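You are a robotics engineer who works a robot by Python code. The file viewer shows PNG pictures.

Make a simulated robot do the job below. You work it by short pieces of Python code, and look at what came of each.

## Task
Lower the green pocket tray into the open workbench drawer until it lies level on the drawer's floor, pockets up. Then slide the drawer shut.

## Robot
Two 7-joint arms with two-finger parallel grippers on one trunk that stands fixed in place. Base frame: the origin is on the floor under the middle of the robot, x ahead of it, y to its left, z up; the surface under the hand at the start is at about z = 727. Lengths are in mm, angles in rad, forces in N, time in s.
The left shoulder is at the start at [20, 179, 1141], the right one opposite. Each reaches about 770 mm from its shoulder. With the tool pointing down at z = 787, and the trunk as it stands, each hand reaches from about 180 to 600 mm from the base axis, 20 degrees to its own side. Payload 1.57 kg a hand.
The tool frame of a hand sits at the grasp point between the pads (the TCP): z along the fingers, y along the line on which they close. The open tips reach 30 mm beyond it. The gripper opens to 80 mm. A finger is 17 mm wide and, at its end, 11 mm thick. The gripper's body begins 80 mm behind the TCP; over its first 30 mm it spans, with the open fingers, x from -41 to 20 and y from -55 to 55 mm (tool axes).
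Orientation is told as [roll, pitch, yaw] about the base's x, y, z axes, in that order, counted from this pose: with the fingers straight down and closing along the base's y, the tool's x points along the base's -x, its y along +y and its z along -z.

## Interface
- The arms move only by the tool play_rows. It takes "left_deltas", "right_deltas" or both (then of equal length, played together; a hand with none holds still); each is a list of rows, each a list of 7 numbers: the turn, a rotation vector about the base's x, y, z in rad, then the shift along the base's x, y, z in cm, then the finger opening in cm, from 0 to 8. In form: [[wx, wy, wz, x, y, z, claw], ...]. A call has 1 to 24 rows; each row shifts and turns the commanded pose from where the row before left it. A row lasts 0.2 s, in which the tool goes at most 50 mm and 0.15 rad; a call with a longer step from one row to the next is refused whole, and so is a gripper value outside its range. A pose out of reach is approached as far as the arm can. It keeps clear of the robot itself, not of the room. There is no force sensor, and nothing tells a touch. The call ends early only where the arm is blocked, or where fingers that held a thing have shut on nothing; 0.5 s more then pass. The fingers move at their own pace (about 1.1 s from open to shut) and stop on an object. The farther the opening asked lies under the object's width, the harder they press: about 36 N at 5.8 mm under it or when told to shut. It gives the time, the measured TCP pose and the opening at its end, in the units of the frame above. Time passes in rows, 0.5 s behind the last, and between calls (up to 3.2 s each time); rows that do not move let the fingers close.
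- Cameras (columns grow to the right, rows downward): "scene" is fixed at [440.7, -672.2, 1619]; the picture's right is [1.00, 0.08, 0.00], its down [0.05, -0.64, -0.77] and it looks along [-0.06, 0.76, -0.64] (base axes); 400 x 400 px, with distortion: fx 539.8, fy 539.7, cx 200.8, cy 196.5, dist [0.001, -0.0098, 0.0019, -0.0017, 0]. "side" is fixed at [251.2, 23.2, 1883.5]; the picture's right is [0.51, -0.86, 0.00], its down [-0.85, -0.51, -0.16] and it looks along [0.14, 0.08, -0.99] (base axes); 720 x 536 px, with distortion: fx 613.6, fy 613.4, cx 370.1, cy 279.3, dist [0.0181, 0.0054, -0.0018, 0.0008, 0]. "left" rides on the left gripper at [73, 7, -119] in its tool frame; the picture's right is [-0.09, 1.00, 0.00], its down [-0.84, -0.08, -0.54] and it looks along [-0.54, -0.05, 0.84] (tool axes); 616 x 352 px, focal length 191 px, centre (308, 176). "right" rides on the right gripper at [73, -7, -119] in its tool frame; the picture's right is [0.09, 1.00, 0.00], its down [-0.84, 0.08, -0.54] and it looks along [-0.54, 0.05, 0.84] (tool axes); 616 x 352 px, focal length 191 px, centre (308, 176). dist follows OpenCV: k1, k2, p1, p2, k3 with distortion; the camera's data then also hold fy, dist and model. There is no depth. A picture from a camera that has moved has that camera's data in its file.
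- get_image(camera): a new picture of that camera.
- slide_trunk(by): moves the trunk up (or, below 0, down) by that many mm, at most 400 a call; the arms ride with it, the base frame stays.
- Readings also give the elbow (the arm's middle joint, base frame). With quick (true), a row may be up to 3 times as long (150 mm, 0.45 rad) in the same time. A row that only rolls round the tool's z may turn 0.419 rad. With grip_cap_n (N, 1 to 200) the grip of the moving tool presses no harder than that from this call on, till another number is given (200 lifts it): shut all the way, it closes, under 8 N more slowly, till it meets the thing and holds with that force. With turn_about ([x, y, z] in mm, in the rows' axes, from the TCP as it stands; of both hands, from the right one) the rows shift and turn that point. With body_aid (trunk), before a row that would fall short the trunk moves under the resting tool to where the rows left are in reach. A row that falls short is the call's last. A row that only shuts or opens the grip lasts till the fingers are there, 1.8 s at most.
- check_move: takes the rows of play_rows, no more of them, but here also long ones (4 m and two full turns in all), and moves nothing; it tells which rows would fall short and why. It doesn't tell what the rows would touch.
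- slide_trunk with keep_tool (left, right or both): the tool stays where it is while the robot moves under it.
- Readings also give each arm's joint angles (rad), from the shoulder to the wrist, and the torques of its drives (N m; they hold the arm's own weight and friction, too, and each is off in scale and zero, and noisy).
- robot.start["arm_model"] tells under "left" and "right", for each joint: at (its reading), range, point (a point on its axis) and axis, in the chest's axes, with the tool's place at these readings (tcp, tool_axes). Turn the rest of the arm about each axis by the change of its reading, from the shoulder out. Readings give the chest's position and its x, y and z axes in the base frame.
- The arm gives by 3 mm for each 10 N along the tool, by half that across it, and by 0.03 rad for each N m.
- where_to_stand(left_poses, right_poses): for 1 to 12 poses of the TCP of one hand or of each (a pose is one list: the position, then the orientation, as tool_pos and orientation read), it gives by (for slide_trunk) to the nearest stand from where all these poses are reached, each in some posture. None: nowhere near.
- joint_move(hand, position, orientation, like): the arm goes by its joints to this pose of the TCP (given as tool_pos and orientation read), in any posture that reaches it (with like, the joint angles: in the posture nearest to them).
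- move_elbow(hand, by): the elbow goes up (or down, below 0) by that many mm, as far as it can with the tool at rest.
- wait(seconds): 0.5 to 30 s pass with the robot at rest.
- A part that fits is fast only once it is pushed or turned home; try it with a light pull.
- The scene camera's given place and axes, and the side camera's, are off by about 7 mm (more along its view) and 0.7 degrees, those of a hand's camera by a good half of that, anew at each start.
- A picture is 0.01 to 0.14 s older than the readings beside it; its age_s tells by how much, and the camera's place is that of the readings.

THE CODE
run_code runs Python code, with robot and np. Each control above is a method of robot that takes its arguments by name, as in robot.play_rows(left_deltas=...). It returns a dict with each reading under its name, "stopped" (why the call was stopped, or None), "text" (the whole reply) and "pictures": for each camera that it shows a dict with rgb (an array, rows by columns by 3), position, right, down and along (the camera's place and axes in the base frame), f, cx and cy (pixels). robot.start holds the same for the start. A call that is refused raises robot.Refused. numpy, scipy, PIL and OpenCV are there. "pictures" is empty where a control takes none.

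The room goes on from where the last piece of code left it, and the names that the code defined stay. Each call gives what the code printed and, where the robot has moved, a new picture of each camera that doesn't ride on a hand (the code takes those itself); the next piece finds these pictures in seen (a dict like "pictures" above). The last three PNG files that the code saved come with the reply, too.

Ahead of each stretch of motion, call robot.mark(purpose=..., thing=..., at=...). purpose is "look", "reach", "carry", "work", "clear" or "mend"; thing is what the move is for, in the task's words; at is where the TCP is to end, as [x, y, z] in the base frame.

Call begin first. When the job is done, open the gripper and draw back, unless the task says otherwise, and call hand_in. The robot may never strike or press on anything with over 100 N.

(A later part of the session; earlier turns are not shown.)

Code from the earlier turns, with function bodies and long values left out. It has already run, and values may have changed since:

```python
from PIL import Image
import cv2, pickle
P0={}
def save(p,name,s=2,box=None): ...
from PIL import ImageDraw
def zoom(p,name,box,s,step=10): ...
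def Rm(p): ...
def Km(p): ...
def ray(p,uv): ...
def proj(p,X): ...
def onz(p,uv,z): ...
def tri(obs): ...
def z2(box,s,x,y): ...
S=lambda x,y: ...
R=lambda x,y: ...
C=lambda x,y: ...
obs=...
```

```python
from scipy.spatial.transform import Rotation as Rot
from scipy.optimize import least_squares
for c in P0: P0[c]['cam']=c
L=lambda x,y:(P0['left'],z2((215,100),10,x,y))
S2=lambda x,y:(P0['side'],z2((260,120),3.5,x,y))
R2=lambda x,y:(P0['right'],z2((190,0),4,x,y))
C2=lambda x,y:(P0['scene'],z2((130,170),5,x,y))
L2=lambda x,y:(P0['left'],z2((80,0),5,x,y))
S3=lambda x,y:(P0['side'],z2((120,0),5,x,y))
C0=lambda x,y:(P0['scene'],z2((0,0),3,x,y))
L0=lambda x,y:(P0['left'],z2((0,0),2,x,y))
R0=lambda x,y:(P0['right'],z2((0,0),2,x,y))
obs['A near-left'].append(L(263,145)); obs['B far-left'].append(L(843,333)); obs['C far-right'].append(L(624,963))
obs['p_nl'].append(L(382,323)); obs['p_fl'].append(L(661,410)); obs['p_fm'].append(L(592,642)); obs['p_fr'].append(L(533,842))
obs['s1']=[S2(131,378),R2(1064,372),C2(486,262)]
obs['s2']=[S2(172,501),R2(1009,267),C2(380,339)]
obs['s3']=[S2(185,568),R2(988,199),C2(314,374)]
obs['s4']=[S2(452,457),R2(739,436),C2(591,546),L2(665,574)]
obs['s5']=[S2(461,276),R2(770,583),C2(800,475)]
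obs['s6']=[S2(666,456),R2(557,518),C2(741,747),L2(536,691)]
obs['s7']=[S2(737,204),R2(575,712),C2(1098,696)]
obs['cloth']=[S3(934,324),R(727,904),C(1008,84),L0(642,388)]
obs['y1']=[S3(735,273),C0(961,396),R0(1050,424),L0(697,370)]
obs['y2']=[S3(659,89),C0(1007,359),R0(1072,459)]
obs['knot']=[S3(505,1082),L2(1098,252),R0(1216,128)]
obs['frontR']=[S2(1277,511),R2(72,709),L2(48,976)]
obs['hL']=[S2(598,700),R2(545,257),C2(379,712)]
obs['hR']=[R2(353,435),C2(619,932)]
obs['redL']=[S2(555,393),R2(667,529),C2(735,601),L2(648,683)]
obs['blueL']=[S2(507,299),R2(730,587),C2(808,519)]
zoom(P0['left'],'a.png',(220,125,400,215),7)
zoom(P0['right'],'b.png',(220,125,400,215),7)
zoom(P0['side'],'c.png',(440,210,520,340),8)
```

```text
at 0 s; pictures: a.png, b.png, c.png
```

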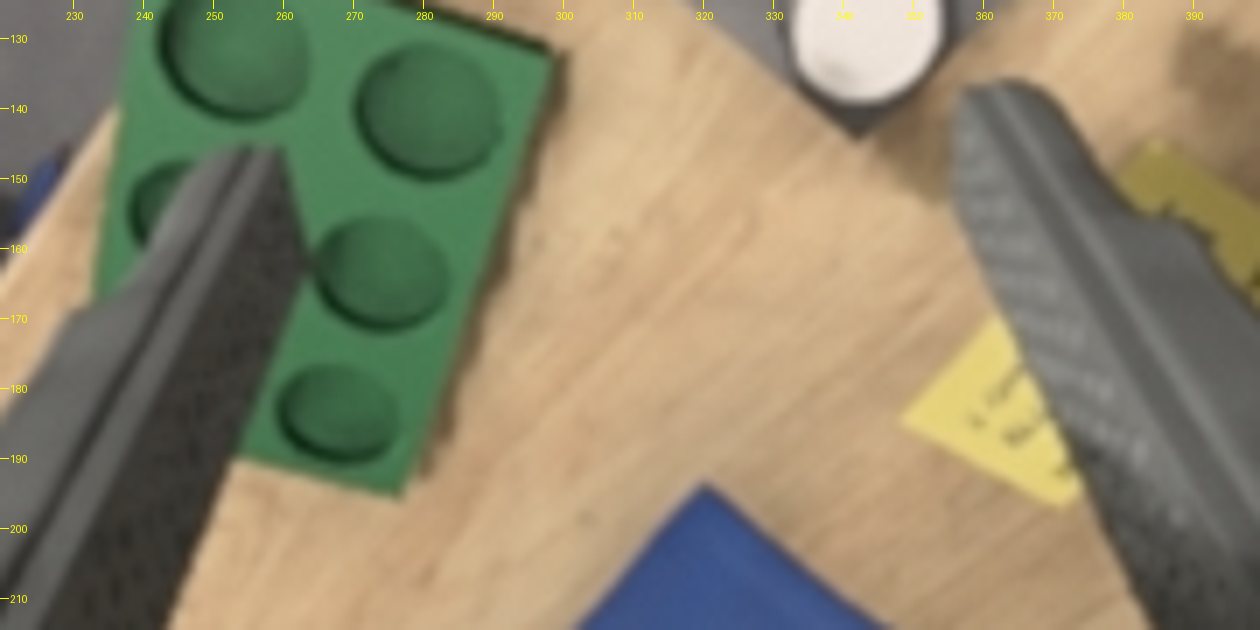

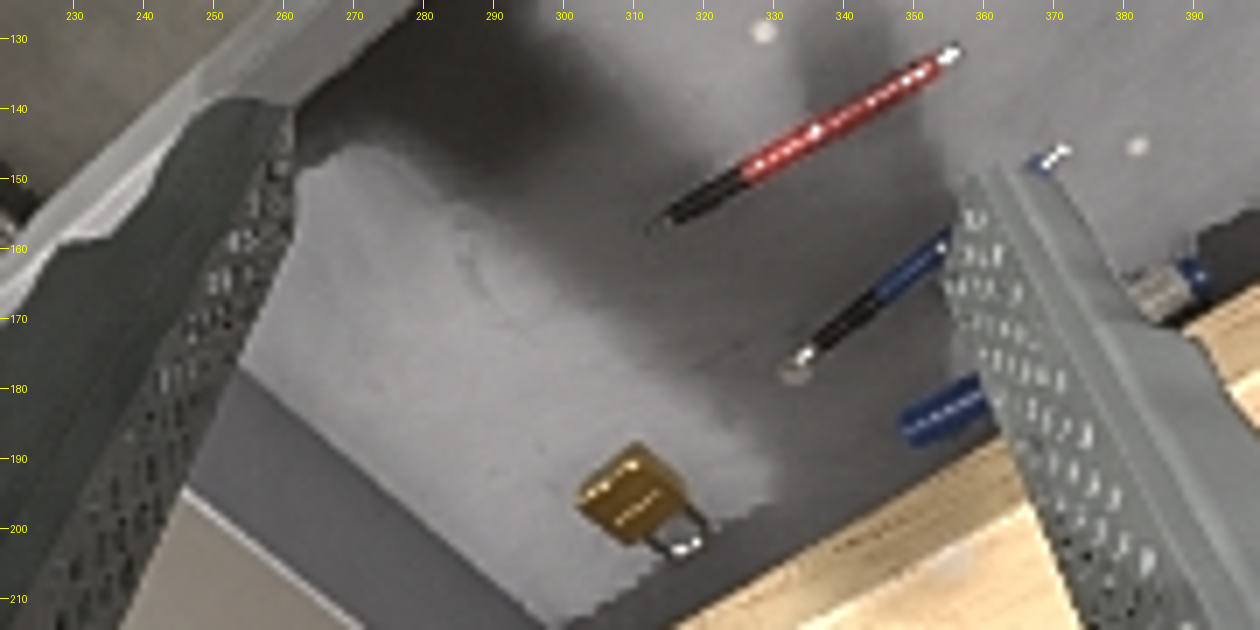

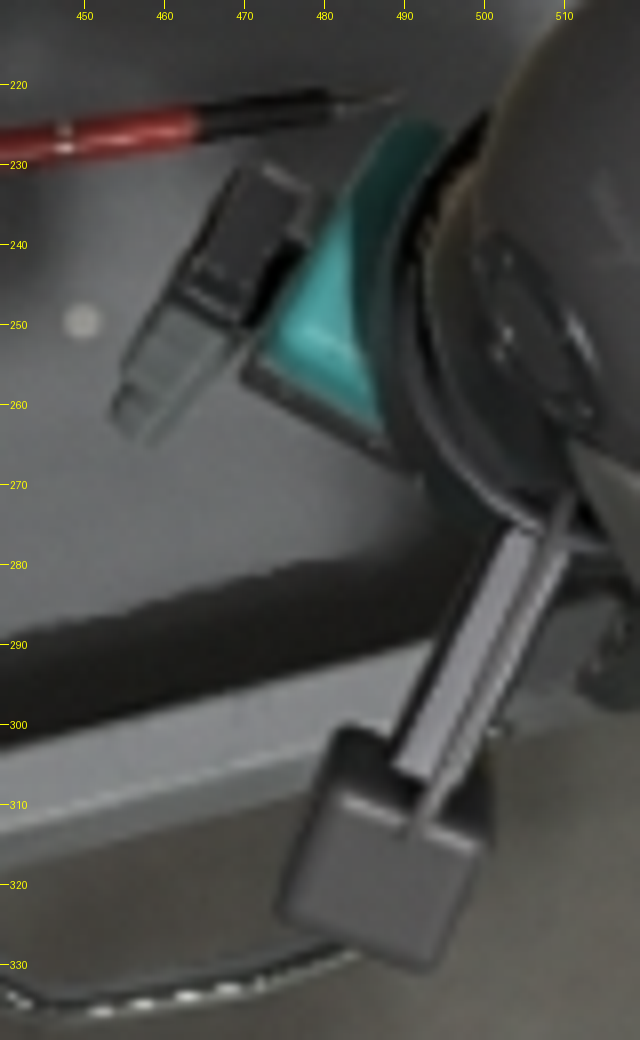

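```python
R0tool=np.diag([-1.,1,-1])
def toolR(o): return Rot.from_euler('xyz',o).as_matrix()@R0tool
st=robot.start
def tp(r,h,v): return np.array(r[h+'_tool_pos'])+toolR(r[h+'_orientation'])@np.array(v,float)
LT=lambda x,y:(P0['left'],z2((220,125),7,x,y)); RT=lambda x,y:(P0['right'],z2((220,125),7,x,y))
r=robot.get_image(camera='left'); print({k:v for k,v in r.items() if k not in('pictures','text')})
known=[(LT(283,147),tp(st,'left',[7,-40,30]),1.5),(LT(312,262),tp(st,'left',[-7,-40,30]),1.5),(LT(960,88),tp(st,'left',[7,40,30]),1.5),(LT(953,205),tp(st,'left',[-7,40,30]),1.5),
(RT(294,105),tp(st,'right',[7,-40,30]),1.5),(RT(294,230),tp(st,'right',[-7,-40,30]),1.5),(RT(962,172),tp(st,'right',[7,40,30]),1.5),(RT(943,285),tp(st,'right',[-7,40,30]),1.5),
(C2(555,353),tp(st,'right',[0,-48,30]),1.5),(S3(585,700),tp(st,'left',[0,-48,30]),2)]
for (p,uv),X,s in known: print(p['cam'],proj(p,X)[0]-uv)
cams=['scene','side','left','right']
def corr(p,c):
    q=dict(p); M=Rm(p); 
    u,_,vt=np.linalg.svd(M); M=u@vt
    M2=Rot.from_rotvec(c[3:]).as_matrix()@M
    q['position']=np.array(p['position'])+M.T@c[:3]; q['right'],q['down'],q['along']=M2
    return q
levels={'top':['A near-left','B far-left','C far-right','D near-right','p_nl','p_nm','p_nr','p_fl','p_fm','p_fr'],'floor':['s%d'%i for i in range(1,8)],'bench':['Ab','Db','y1','y2','knot']}
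def BA(obs,known,show=True):
    keys=list(obs); X0=np.array([tri(obs[k])[0] for k in keys])
    def f(x):
        cc={c:x[6*i:6*i+6] for i,c in enumerate(cams)}; X=dict(zip(keys,x[24:].reshape(-1,3))); res=[]; cache={}
        def g(p):
            if id(p) not in cache: cache[id(p)]=corr(p,cc[p['cam']])
            return cache[id(p)]
        for k in keys:
            for p,uv in obs[k]: res+=list((proj(g(p),X[k])[0]-uv)/0.4)
        for (p,uv),Y,s in known: res+=list((proj(g(p),Y)[0]-uv)/s)
        for c in cams:
            k=1 if c in('scene','side') else .55
            res+=list(cc[c][:3]/(k*np.array([4,4,7])))+list(cc[c][3:]/(k*0.008))
        for l,ks in levels.items():
            zs=np.array([X[k][2] for k in ks]); res+=list((zs-zs.mean())/0.4)
        return np.array(res)
    s=least_squares(f,np.r_[np.zeros(24),X0.ravel()],x_scale=np.r_[np.tile([1,1,1,.002,.002,.002],4),np.ones(X0.size)],loss='soft_l1',f_scale=2,diff_step=None)
    cc={c:s.x[6*i:6*i+6] for i,c in enumerate(cams)}; X=dict(zip(keys,s.x[24:].reshape(-1,3)))
    if show:
        for c in cams: print(c,cc[c][:3],np.degrees(cc[c][3:]))
        for k in keys: print(k,X[k].round(1),[round(float(np.linalg.norm(proj(corr(p,cc[p['cam']]),X[k])[0]-uv)),1) for p,uv in obs[k]])
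        for (p,uv),Y,_ in known: print(p['cam'],proj(corr(p,cc[p['cam']]),Y)[0]-uv)
    return cc,X
cc,X=BA(obs,known)
```

```text
{'stopped': None, 'taken': ''}
left [1.122 4.296]
left [0.504 2.151]
left [-1.022  4.687]
left [-0.717  2.969]
right [-0.495  0.871]
right [ 0.153 -2.103]
right [-2.496 -0.652]
right [-3.253 -2.613]
scene [0.233 2.181]
side [0.826 3.607]
scene [0.505 0.445 6.791] [ 0.375 -0.041 -0.428]
side [-1.565  2.197 -4.245] [ 0.398 -0.337 -0.201]
left [-0.353  2.406  1.038] [ 0.193 -0.154 -0.001]
right [-0.86  -1.035  3.511] [-0.1    0.042  0.232]
A near-left [443.1 249.7 892.6] [0.4, 0.2, 0.3]
B far-left [490.6 355.4 892.6] [0.3, 0.2, 0.2]
C far-right [648.1 283.  892.6] [0.3, 0.1, 0.4, 0.4]
D near-right [599.8 178.  892.7] [0.2, 0.5, 0.5]
Db [600.6 177.7 878.2] [0.4, 0.2, 0.4]
Ab [442.5 249.7 878.3] [0.2, 0.2]
p_nl [480.2 263.6 892.5] [0.1, 0.1, 0.0]
p_nm [532.8 239.7 892.5] [0.1, 0.2, 0.1]
p_nr [585.6 215.8 892.5] [0.1, 0.1, 0.1]
p_fl [504.  316.4 892.5] [0.1, 0.2, 0.2]
p_fm [556.7 292.2 892.5] [0.2, 0.1, 0.3, 0.2]
p_fr [609.4 268.3 892.5] [0.2, 0.0, 0.3, 0.3]
s1 [423.8 285.6 724.1] [0.1, 0.1, 0.2]
s2 [376.4 229.6 724.1] [0.1, 0.1, 0.2]
s3 [348.1 204.2 724.1] [0.1, 0.1, 0.3]
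s4 [476.5 109.7 724.1] [0.1, 0.1, 0.2, 0.2]
s5 [568.  157.6 724.1] [0.1, 0.1, 0.1]
s6 [537.3   8.4 724.1] [0.0, 0.1, 0.1, 0.2]
s7 [683.5  45.1 724. ] [0.2, 0.2, 0.1]
cloth [658.5 390.6 879.3] [0.1, 0.3, 0.2, 0.5]
y1 [638.9 460.6 878.1] [0.2, 0.6, 1.9, 0.1]
y2 [683.9 521.  878.4] [0.3, 0.2, 0.6]
knot [351.8 371.9 878.3] [0.1, 0.1, 0.0]
frontR [ 639.9 -265.3  834.2] [0.3, 0.4, 0.1]
hL [394.2 -24.2 775.3] [0.1, 0.0, 0.0]
hR [ 486.  -114.7  776.3] [0.2, 0.2]
redL [536.2  78.9 729.2] [0.3, 0.2, 0.3, 0.1]
blueL [569.5 128.7 728.5] [0.5, 0.8, 0.2]
left [0.665 0.61 ]
left [ 0.081 -1.291]
left [-0.792  0.907]
left [-0.536 -0.568]
right [-0.204  1.484]
right [ 0.39  -1.202]
right [-0.226  0.496]
right [-1.198 -1.214]
scene [ 0.158 -1.565]
side [-1.796 -1.564]
at 0 s; pictures: none, as the robot has not moved
```

```python
Q={c:corr(P0[c],cc[c]) for c in cams}
def oz(o,z): return onz(corr(o[0],cc[o[0]['cam']]),o[1],z)
e1=oz(S2(176,764),834.2); e2=oz(S2(1269,483),834.2)
print('front panel inner top',e1,e2, np.degrees(np.arctan2(*(e2-e1)[1::-1])))
b1=oz(S(0,992),878.2); b2=oz(S(1200,698),878.2); print('bench edge',b1,b2,np.degrees(np.arctan2(*(b2-b1)[1::-1])))
u=(e2-e1);u/=np.linalg.norm(u); n=np.array([-u[1],u[0],0]); print(u,n)
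def un(P): return np.array([P@u,P@n,P[2]]).round(1)
def W(a,b,z): return a*u+b*n+np.array([0,0,z])
for k in X: print(k,un(X[k]))
print('front',un(e1),un(e2),'bench',un(b1),un(b2))
def ortho(p,z,ur,nr,s=2,name=None):
    U,N=np.meshgrid(np.arange(ur[0],ur[1],1/s),np.arange(nr[1],nr[0],-1/s))
    Pw=U[...,None]*u+N[...,None]*n+np.array([0,0,z])
    uv=proj(p,Pw.reshape(-1,3)).reshape(U.shape+(2,)).astype(np.float32)
    im=Image.fromarray(cv2.remap(p['rgb'],uv[...,0],uv[...,1],cv2.INTER_CUBIC)); d=ImageDraw.Draw(im)
    stp=50 if s<3 else 10
    for a in range(-1000,1000,stp):
        x=(a-ur[0])*s; d.line([x,0,x,8],fill='yellow'); d.text((x-8,10),str(a),fill='yellow')
        y=(nr[1]-a)*s; d.line([0,y,8,y],fill='yellow'); d.text((10,y-5),str(a),fill='yellow')
    if name: im.save(name)
    return im
ortho(Q['side'],724.1,(-50,700),(180,620),1.8,'a.png');ortho(Q['right'],724.1,(-50,700),(180,620),1.8,'b.png');ortho(Q['left'],724.1,(-50,700),(180,620),1.8,'c.png')
```

```text
front panel inner top [253.781 140.105 834.2  ] [ 650.893 -255.213  834.2  ] -44.87028463694234
bench edge [396.322 322.531 878.2  ] [582.222 136.76  878.2  ] -44.98012081630275
[ 0.709 -0.706  0.   ] [0.706 0.709 0.   ]
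A near-left [137.9 489.6 892.6]
B far-left [ 97.  598.  892.6]
C far-right [259.6 657.8 892.6]
D near-right [299.5 549.3 892.7]
Db [300.3 549.7 878.2]
Ab [137.4 489.2 878.3]
p_nl [154.3 525.6 892.5]
p_nm [208.5 545.7 892.5]
p_nr [262.8 566.1 892.5]
p_fl [134.  579.8 892.5]
p_fm [188.4 599.8 892.5]
p_fr [242.7 620.1 892.5]
s1 [ 98.8 501.4 724.1]
s2 [104.8 428.3 724.1]
s3 [102.7 390.3 724.1]
s4 [260.3 413.9 724.1]
s5 [291.4 512.5 724.1]
s6 [374.9 385.  724.1]
s7 [452.6 514.2 724. ]
cloth [191.1 741.4 879.3]
y1 [127.9 777.2 878.1]
y2 [117.1 851.7 878.4]
knot [-13.  511.8 878.3]
frontR [640.7 263.4 834.2]
hL [296.5 260.9 775.3]
hR [425.4 261.6 776.3]
redL [324.3 434.2 729.2]
blueL [312.8 493.  728.5]
front [ 81.  278.3 834.2] [641.3 278.3 834.2] bench [ 53.3 508.2 878.2] [316.1 507.7 878.2]
at 0 s; pictures: a.png, b.png, c.png
```

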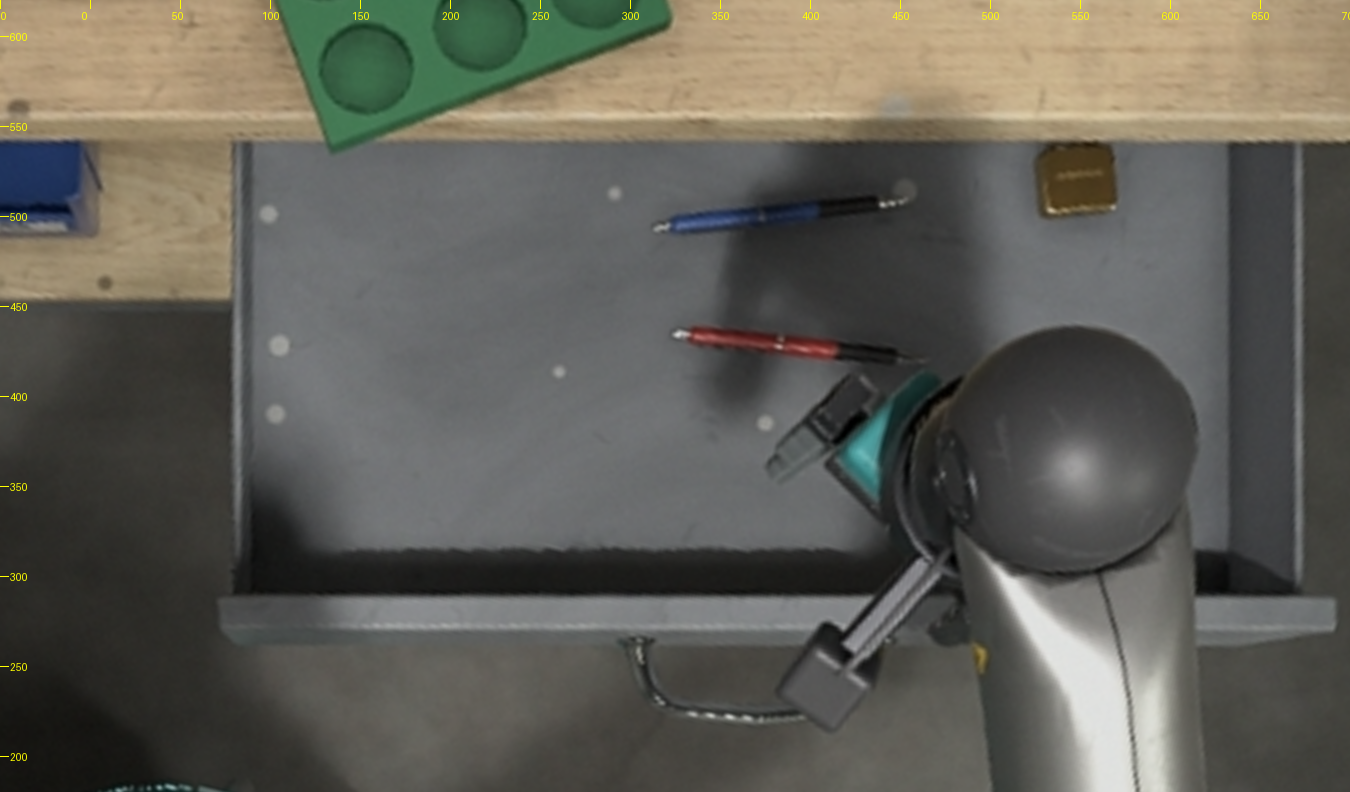

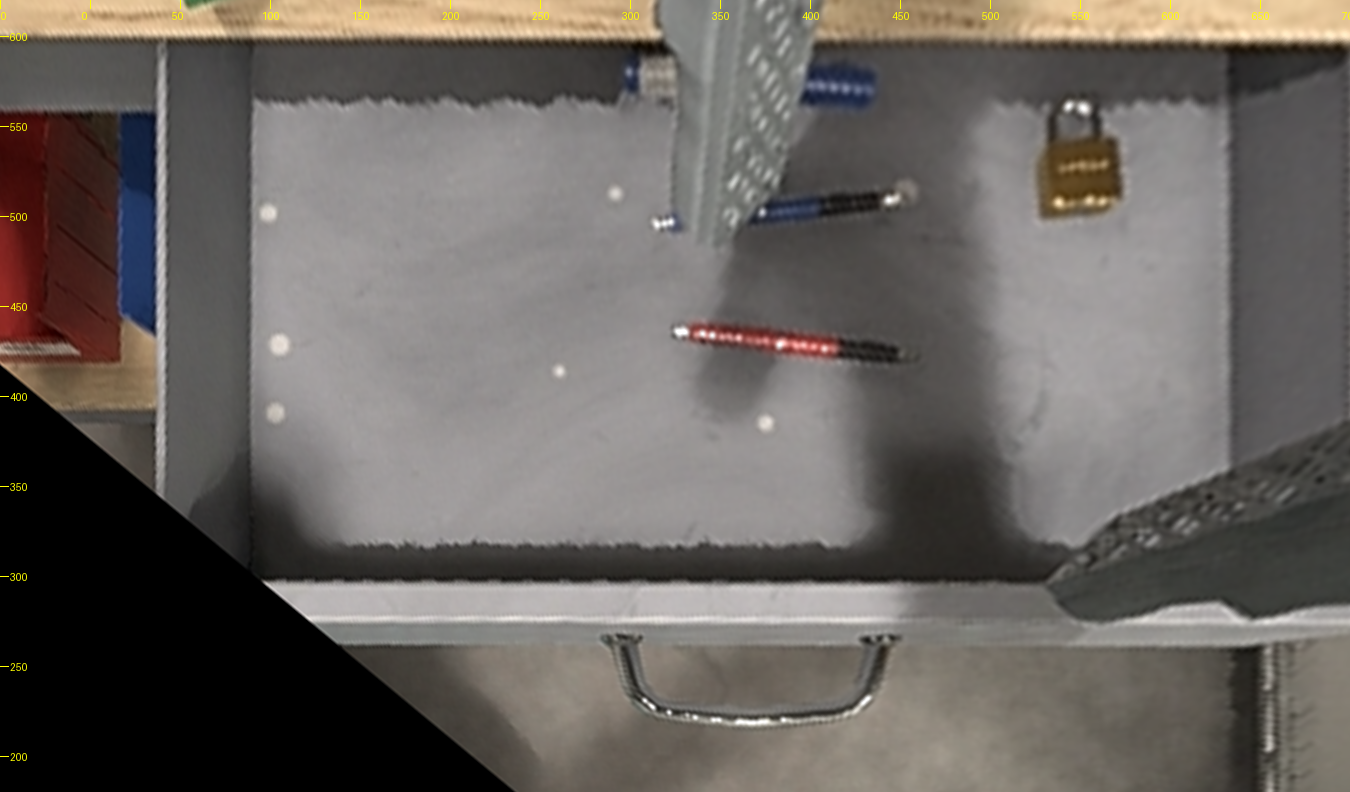

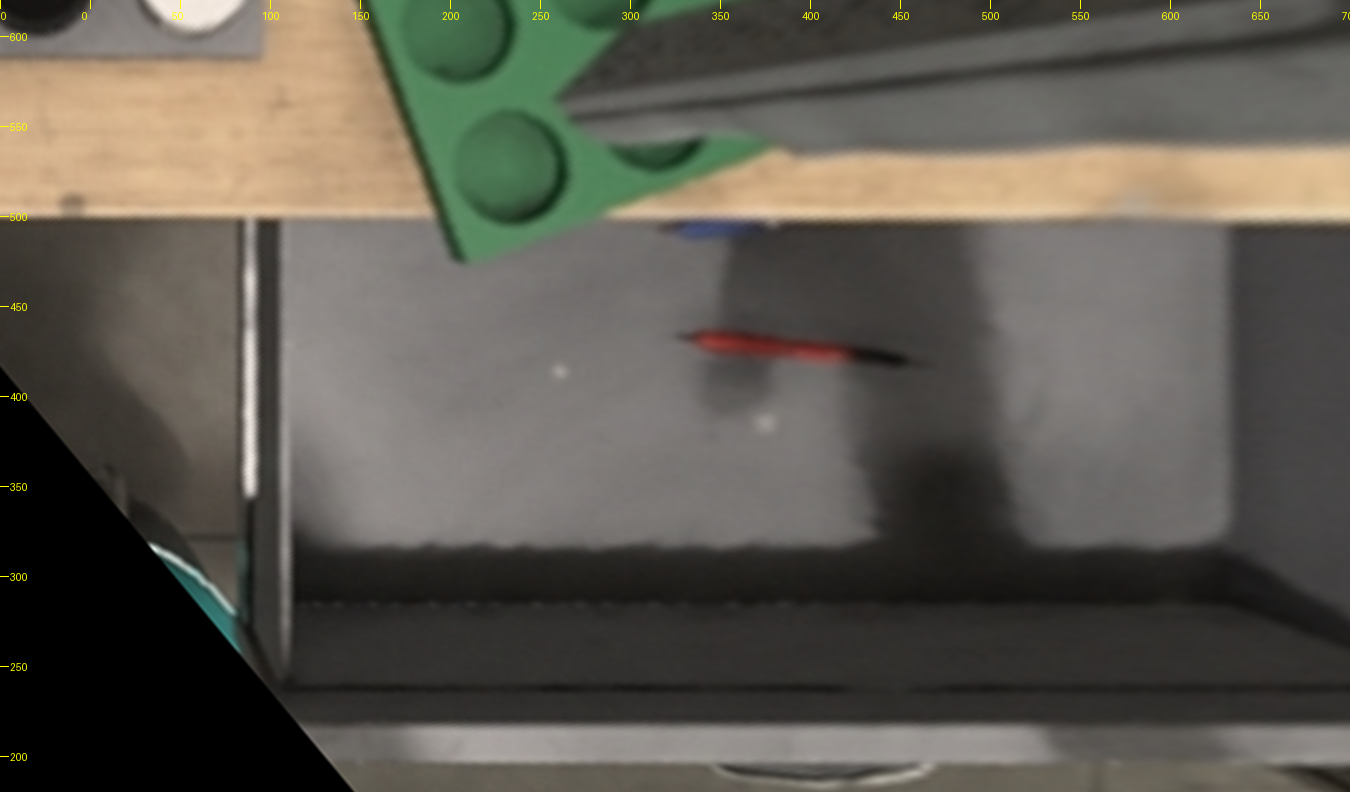

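```python
ims=[ortho(Q[c],892.5,(150,250),(510,635),6) for c in ['side','right','scene']]
im=Image.new('RGB',(1800,750)); [im.paste(i,(600*k,0)) for k,i in enumerate(ims)]; im.save('a.png')
zoom(P0['scene'],'b.png',(80,70,230,220),8)
zoom(P0['right'],'c.png',(460,0,616,130),8)
for c in cams: print(c,un(Q[c]['position']))
```

```text
scene [ 783.1 -161.9 1614.3]
side [ 159.4  191.3 1887.3]
left [ -19.6  524.9 1262.1]
right [ 310.7  227.4 1199. ]
at 0 s; pictures: a.png, b.png, c.png
```

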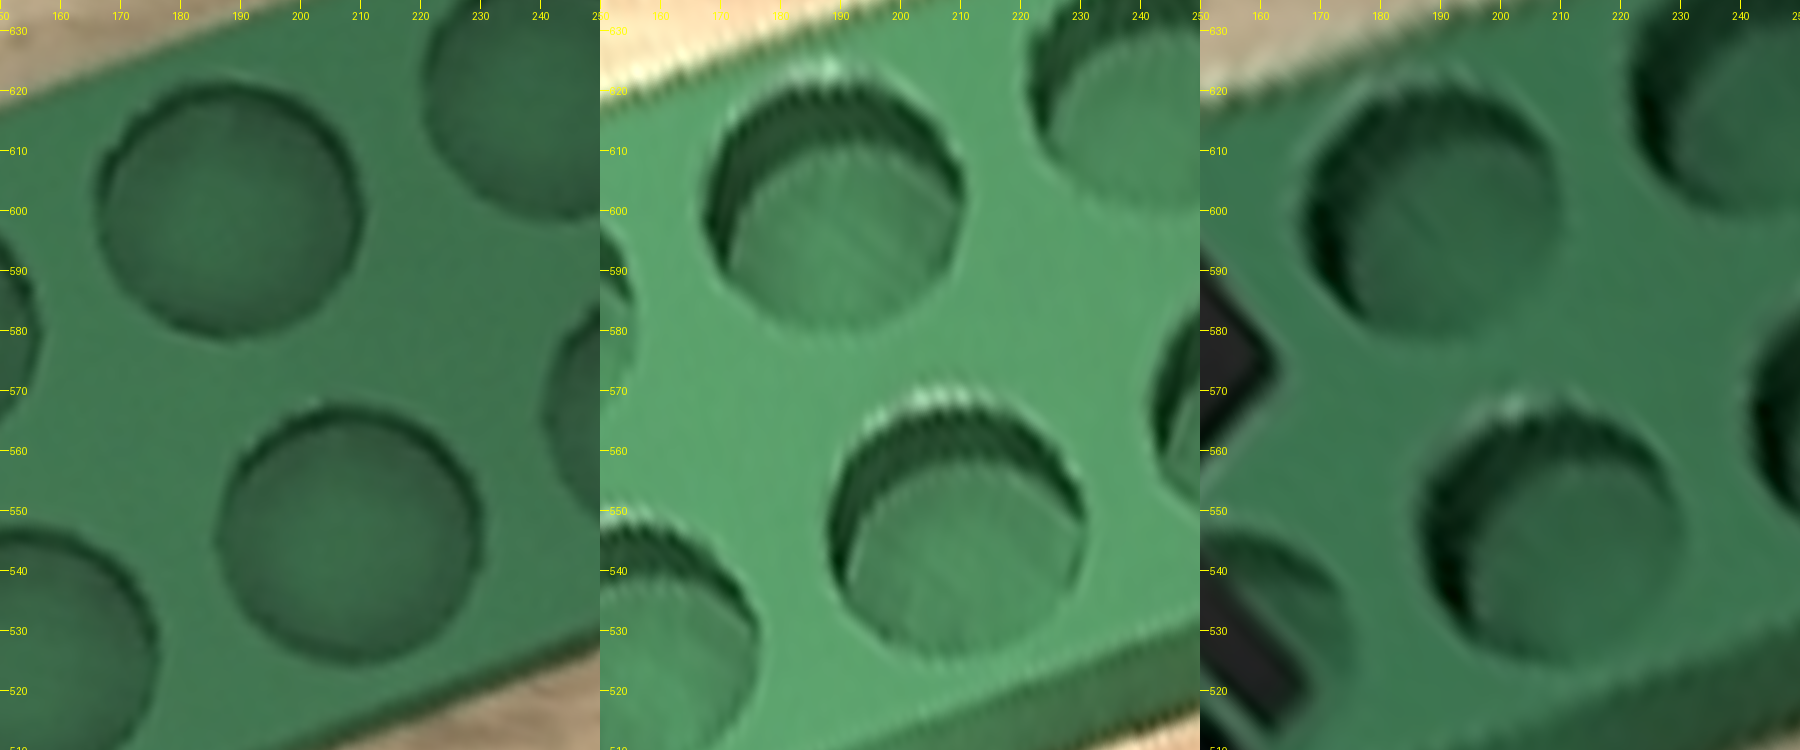

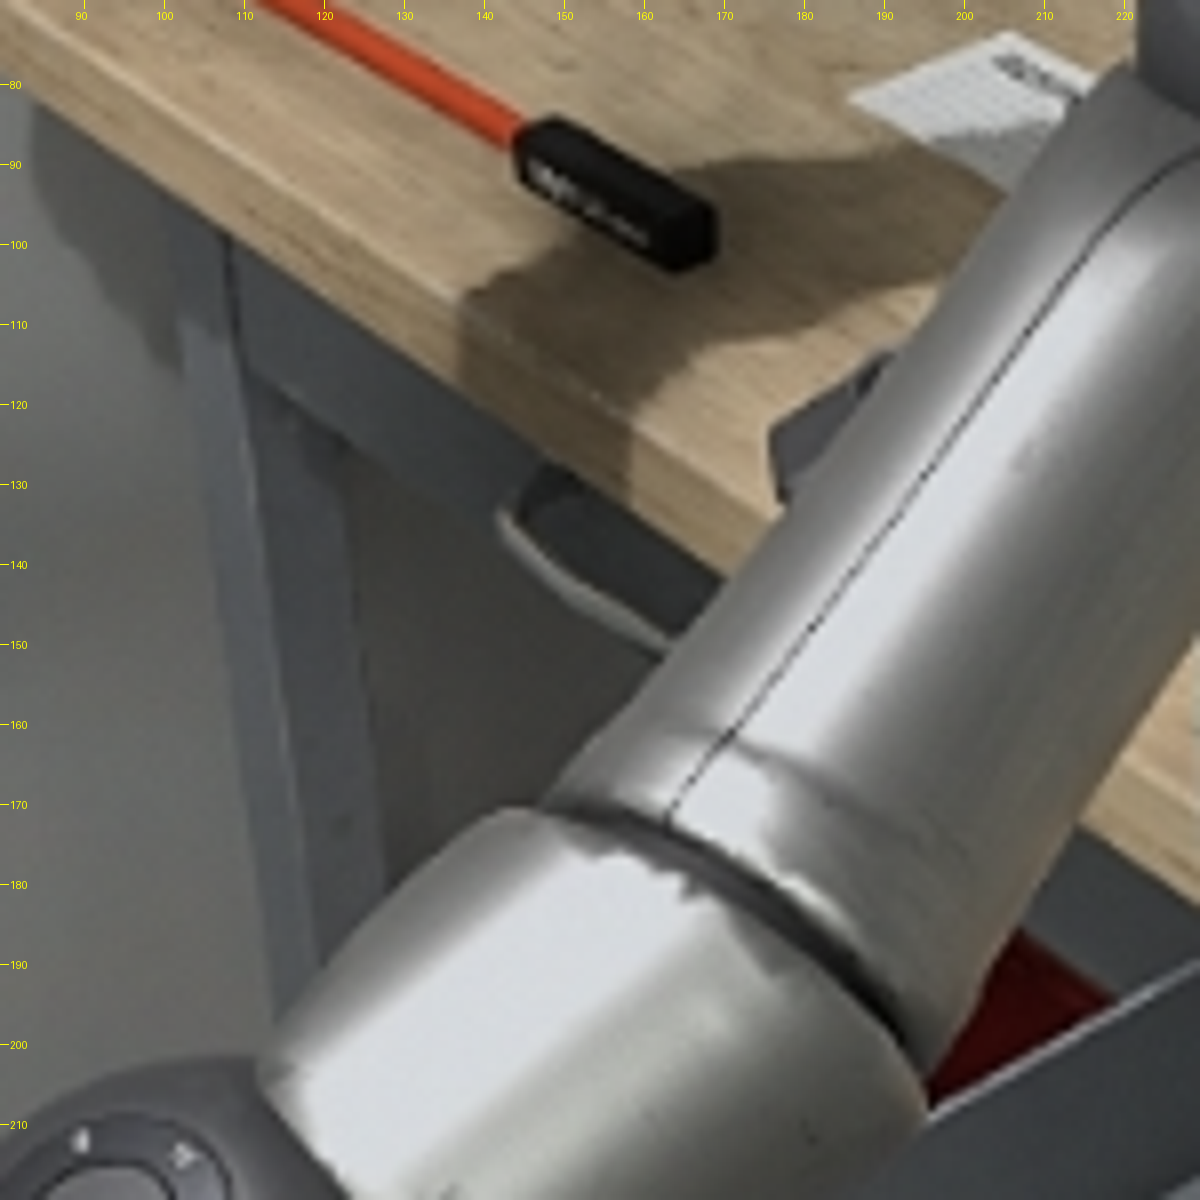

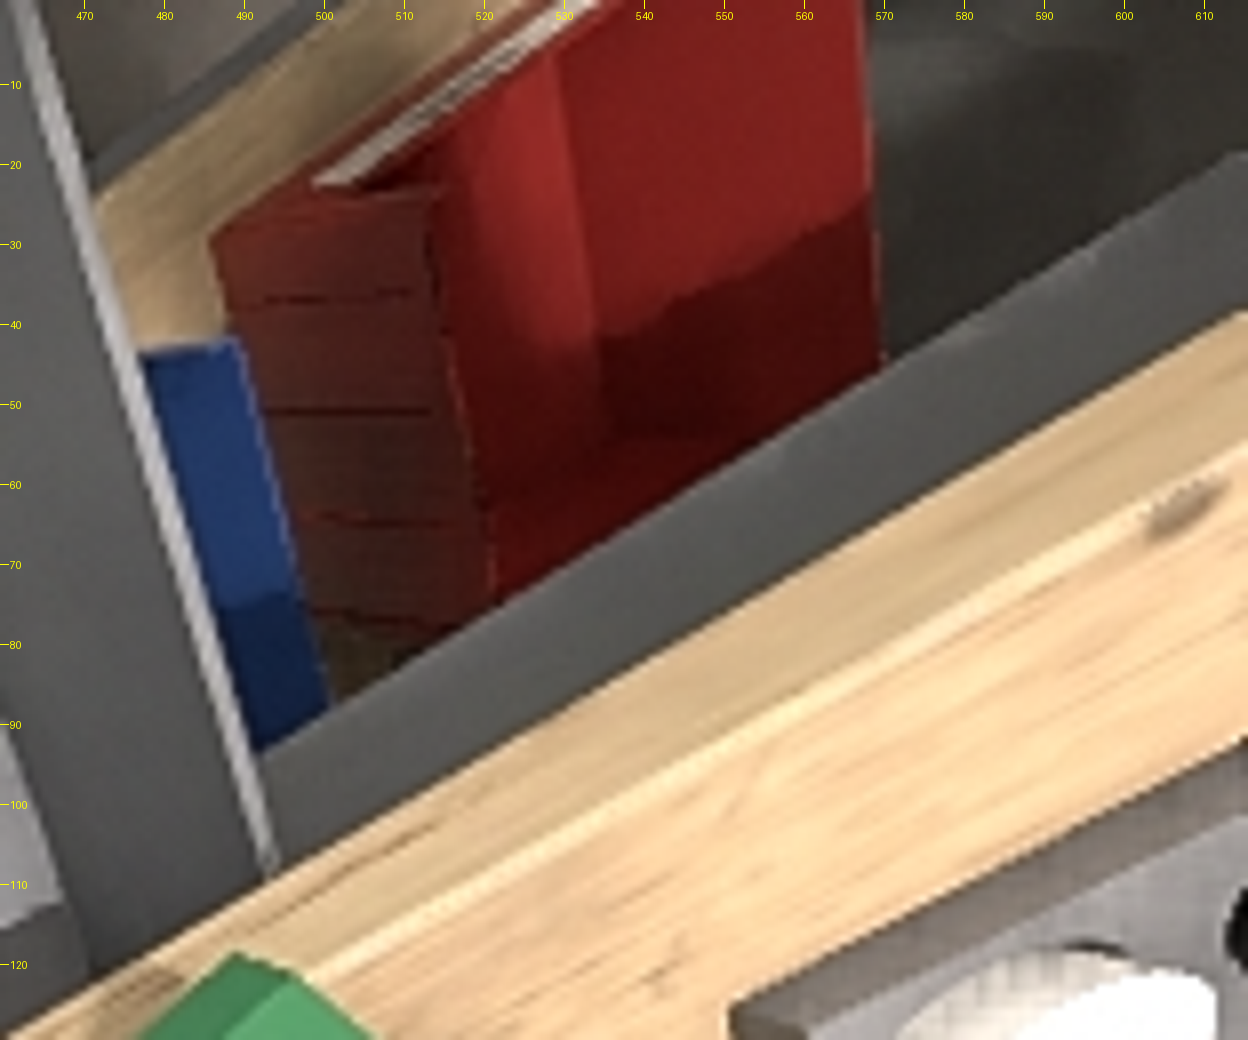

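```python
ctr=np.mean([X[k] for k in levels['top'][4:]],0)
dl=(X['p_nr']+X['p_fr']-X['p_nl']-X['p_fl']); yaw_t=np.arctan2(dl[1],dl[0]); yaw_d=np.arctan2(u[1],u[0])
print(ctr,np.degrees([yaw_t,yaw_d]))
cmd={h:[np.array(st[h+'_tool_pos'],float),Rot.from_euler('xyz',st[h+'_orientation']),80.] for h in('left','right')}
cmd['left'][0]=np.array([427.,379.7,1143.2]); cmd['right'][0]=np.array([452.2,-51.2,1082.4])
Rz=lambda a:Rot.from_euler('z',a)
def rows_from(h,poses):
    p,Rr,g=cmd[h]; rows=[]
    for p2,R2_,g2 in poses:
        rows.append([*map(float,(R2_*Rr.inv()).as_rotvec()),*map(float,(np.array(p2)-p)/10),float(g2)/10]); p,Rr=np.array(p2),R2_
    return rows
tg=W(203,395,0)
up=np.array([0,0,1.])
c0=np.array([ctr[0],ctr[1],0])
pl=[(c0+up*960,Rz(yaw_t),44),(c0+up*915,Rz(yaw_t),44),(c0+up*950,Rz(yaw_t),44),(tg+up*950,Rz(yaw_d),44),(tg+up*850,Rz(yaw_d),44),(tg+up*758,Rz(yaw_d),44),(tg+up*960,Rz(yaw_d),44),(np.array([380,300,1050]),Rz(-.3),44)]
print(robot.check_move(left_deltas=rows_from('left',pl))['text'])
yaw_n=np.arctan2(n[1],n[0])
for tilt in (40,50,60,75):
  for roll in (0,90,-90):
    Rr=Rz(yaw_n)*Rot.from_euler('y',-np.radians(tilt))*Rz(np.radians(roll))
    pr=[(W(361,170,920),Rr,40),(W(361,160,800),Rr,40),(W(361,215,780),Rr,40),(W(361,480,780),Rr,40),(W(361,400,820),Rr,40)]
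    print(tilt,roll,robot.check_move(right_deltas=rows_from('right',pr))['text'])
```

```text
[544.775 265.999 892.509] [-24.487 -44.87 ]
every row is in reach
40 0 right hand would fall short: row 4 (row 4: joint 7 at its end (1 is at the shoulder); short by 26.0 mm and 0.0 rad; another posture of the arm reaches the last pose; with body_aid the robot looks for a place from which the rows are in reach)
40 90 right hand would fall short: row 1, 2, 3, 4, 5 (row 1: joint 3, 7 at its end (1 is at the shoulder); short by 58.0 mm and 0.698 rad; another posture of the arm reaches the last pose; with body_aid the robot looks for a place from which the rows are in reach)
40 -90 every row is in reach
50 0 every row is in reach
50 90 right hand would fall short: row 1, 2, 3, 4, 5 (row 1: joint 3, 7 at its end (1 is at the shoulder); short by 39.0 mm and 0.489 rad; another posture of the arm reaches the last pose; with body_aid the robot looks for a place from which the rows are in reach)
50 -90 every row is in reach
60 0 every row is in reach
60 90 right hand would fall short: row 1, 2, 3, 4, 5 (row 1: joint 4, 5, 7 at its end (1 is at the shoulder); short by 34.0 mm and 0.436 rad; another posture of the arm reaches the last pose; with body_aid the robot looks for a place from which the rows are in reach)
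60 -90 every row is in reach
75 0 every row is in reach
75 90 right hand would fall short: row 1, 2, 3, 4, 5 (row 1: joint 4 at its end (1 is at the shoulder); short by 76.0 mm and 0.977 rad; another posture of the arm reaches the last pose; with body_aid the robot looks for a place from which the rows are in reach)
75 -90 every row is in reach
at 0 s; pictures: scene, side
```

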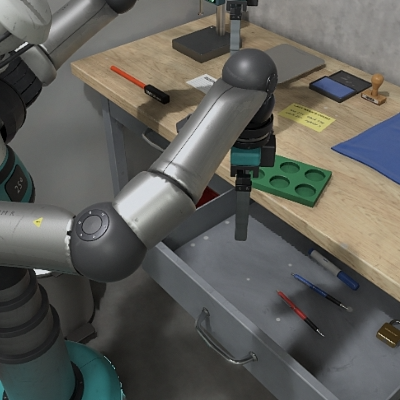

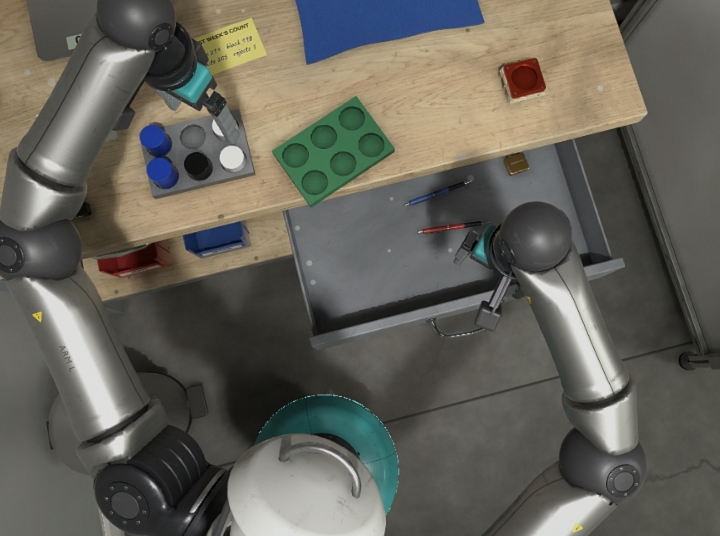

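```python
from scipy.special import comb
from scipy.spatial.transform import Slerp
sm=lambda t:(lambda t:t*t*(3-2*t))(np.clip(t,0,1))
def bez(pts,t):
    pts=np.array(pts,float);m=len(pts)-1
    return sum(comb(m,i)*(1-t)**(m-i)*t**i*pts[i] for i in range(m+1))
def path(h,pts,R1=None,g1=None,N=10,rw=(0,1),gw=(0,1)):
    p0,Ra,g0=cmd[h]; R1=Ra if R1 is None else R1; g1=g0 if g1 is None else g1
    ts=np.linspace(0,1,300); Pp=np.array([bez([p0]+list(pts),t) for t in ts])
    s=np.r_[0,np.cumsum(np.linalg.norm(np.diff(Pp,axis=0),axis=1))]+ts*1e-6
    sl=Slerp([0,1],Rot.concatenate([Ra,R1])); out=[]
    for i in range(1,N+1):
        t=i/N; d=sm(t)*s[-1]
        out.append((np.array([np.interp(d,s,Pp[:,k]) for k in range(3)]),sl(sm((t-rw[0])/(rw[1]-rw[0]))),g0+(g1-g0)*np.clip((t-gw[0])/(gw[1]-gw[0]),0,1)))
    return out
last={}
def play(left=None,right=None,**kw):
    global last
    a={}
    if left: a['left_deltas']=rows_from('left',left)
    if right: a['right_deltas']=rows_from('right',right)
    r=robot.play_rows(**a,**kw); last=r
    for h,ps in(('left',left),('right',right)):
        if ps: cmd[h]=[np.array(ps[-1][0]),ps[-1][1],ps[-1][2]]; print('cmd',h,cmd[h][0],cmd[h][1].as_euler('xyz'))
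    print(r['text'],r['stopped']); return r
def pic(c):
    p=robot.get_image(camera=c)['pictures'][c]; p['cam']=c; return p
pre=c0+up*945
robot.mark(purpose='reach',thing='green pocket tray',at=list(c0+up*915.5))
r1=play(left=path('left',[c0+up*1030,pre],Rz(yaw_t),44,N=11,rw=(0,.85),gw=(0,.7)))
P1={c:pic(c) for c in cams}
save(P1['left'],'a.png',2); zoom(P1['right'],'b.png',(400,105,580,260),6)
ortho(corr(P1['left'],cc['left']),892.5,(80,320),(470,680),5,'c.png')
```

```text
cmd left [544.775 265.999 945.   ] [ 0.     0.    -0.427]
t: 2.7
left_tool_pos: [544.1, 265.7, 944.3]
left_orientation: [-0.003, 0.0, -0.423]
left_grip_width: 43.8
left_joint angles: [1.686, 0.571, -1.787, 0.864, 1.747, -1.518, -0.147]
left_joint torques: [14.65, -1.02, 4.89, -0.93, -0.09, 0.07, -0.11]
left_elbow: [277.1, 312.8, 1162.8]
right_tool_pos: [451.7, -51.1, 1081.3]
right_orientation: [-0.001, 0.0, 0.0]
right_grip_width: 79.9
right_joint angles: [1.693, 0.33, -1.216, 1.332, -1.546, 1.979, -2.114]
right_joint torques: [13.61, -0.2, 5.34, 0.37, 0.22, 0.16, -0.09]
right_elbow: [303.8, -246.3, 1183.4]
left joints allow a turn about the tool's z of: [2.793, -3.142]
trunk travel left (down, up): [-194.0, 376.0]
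chest position: [0.7, -0.4, 1139.3]
chest axes: [[1.0, 0.0, 0.0001], [0.0, 1.0, 0.0], [-0.0001, 0.0, 1.0]] None
at 3 s; pictures: scene, side, a.png, b.png, c.png
```

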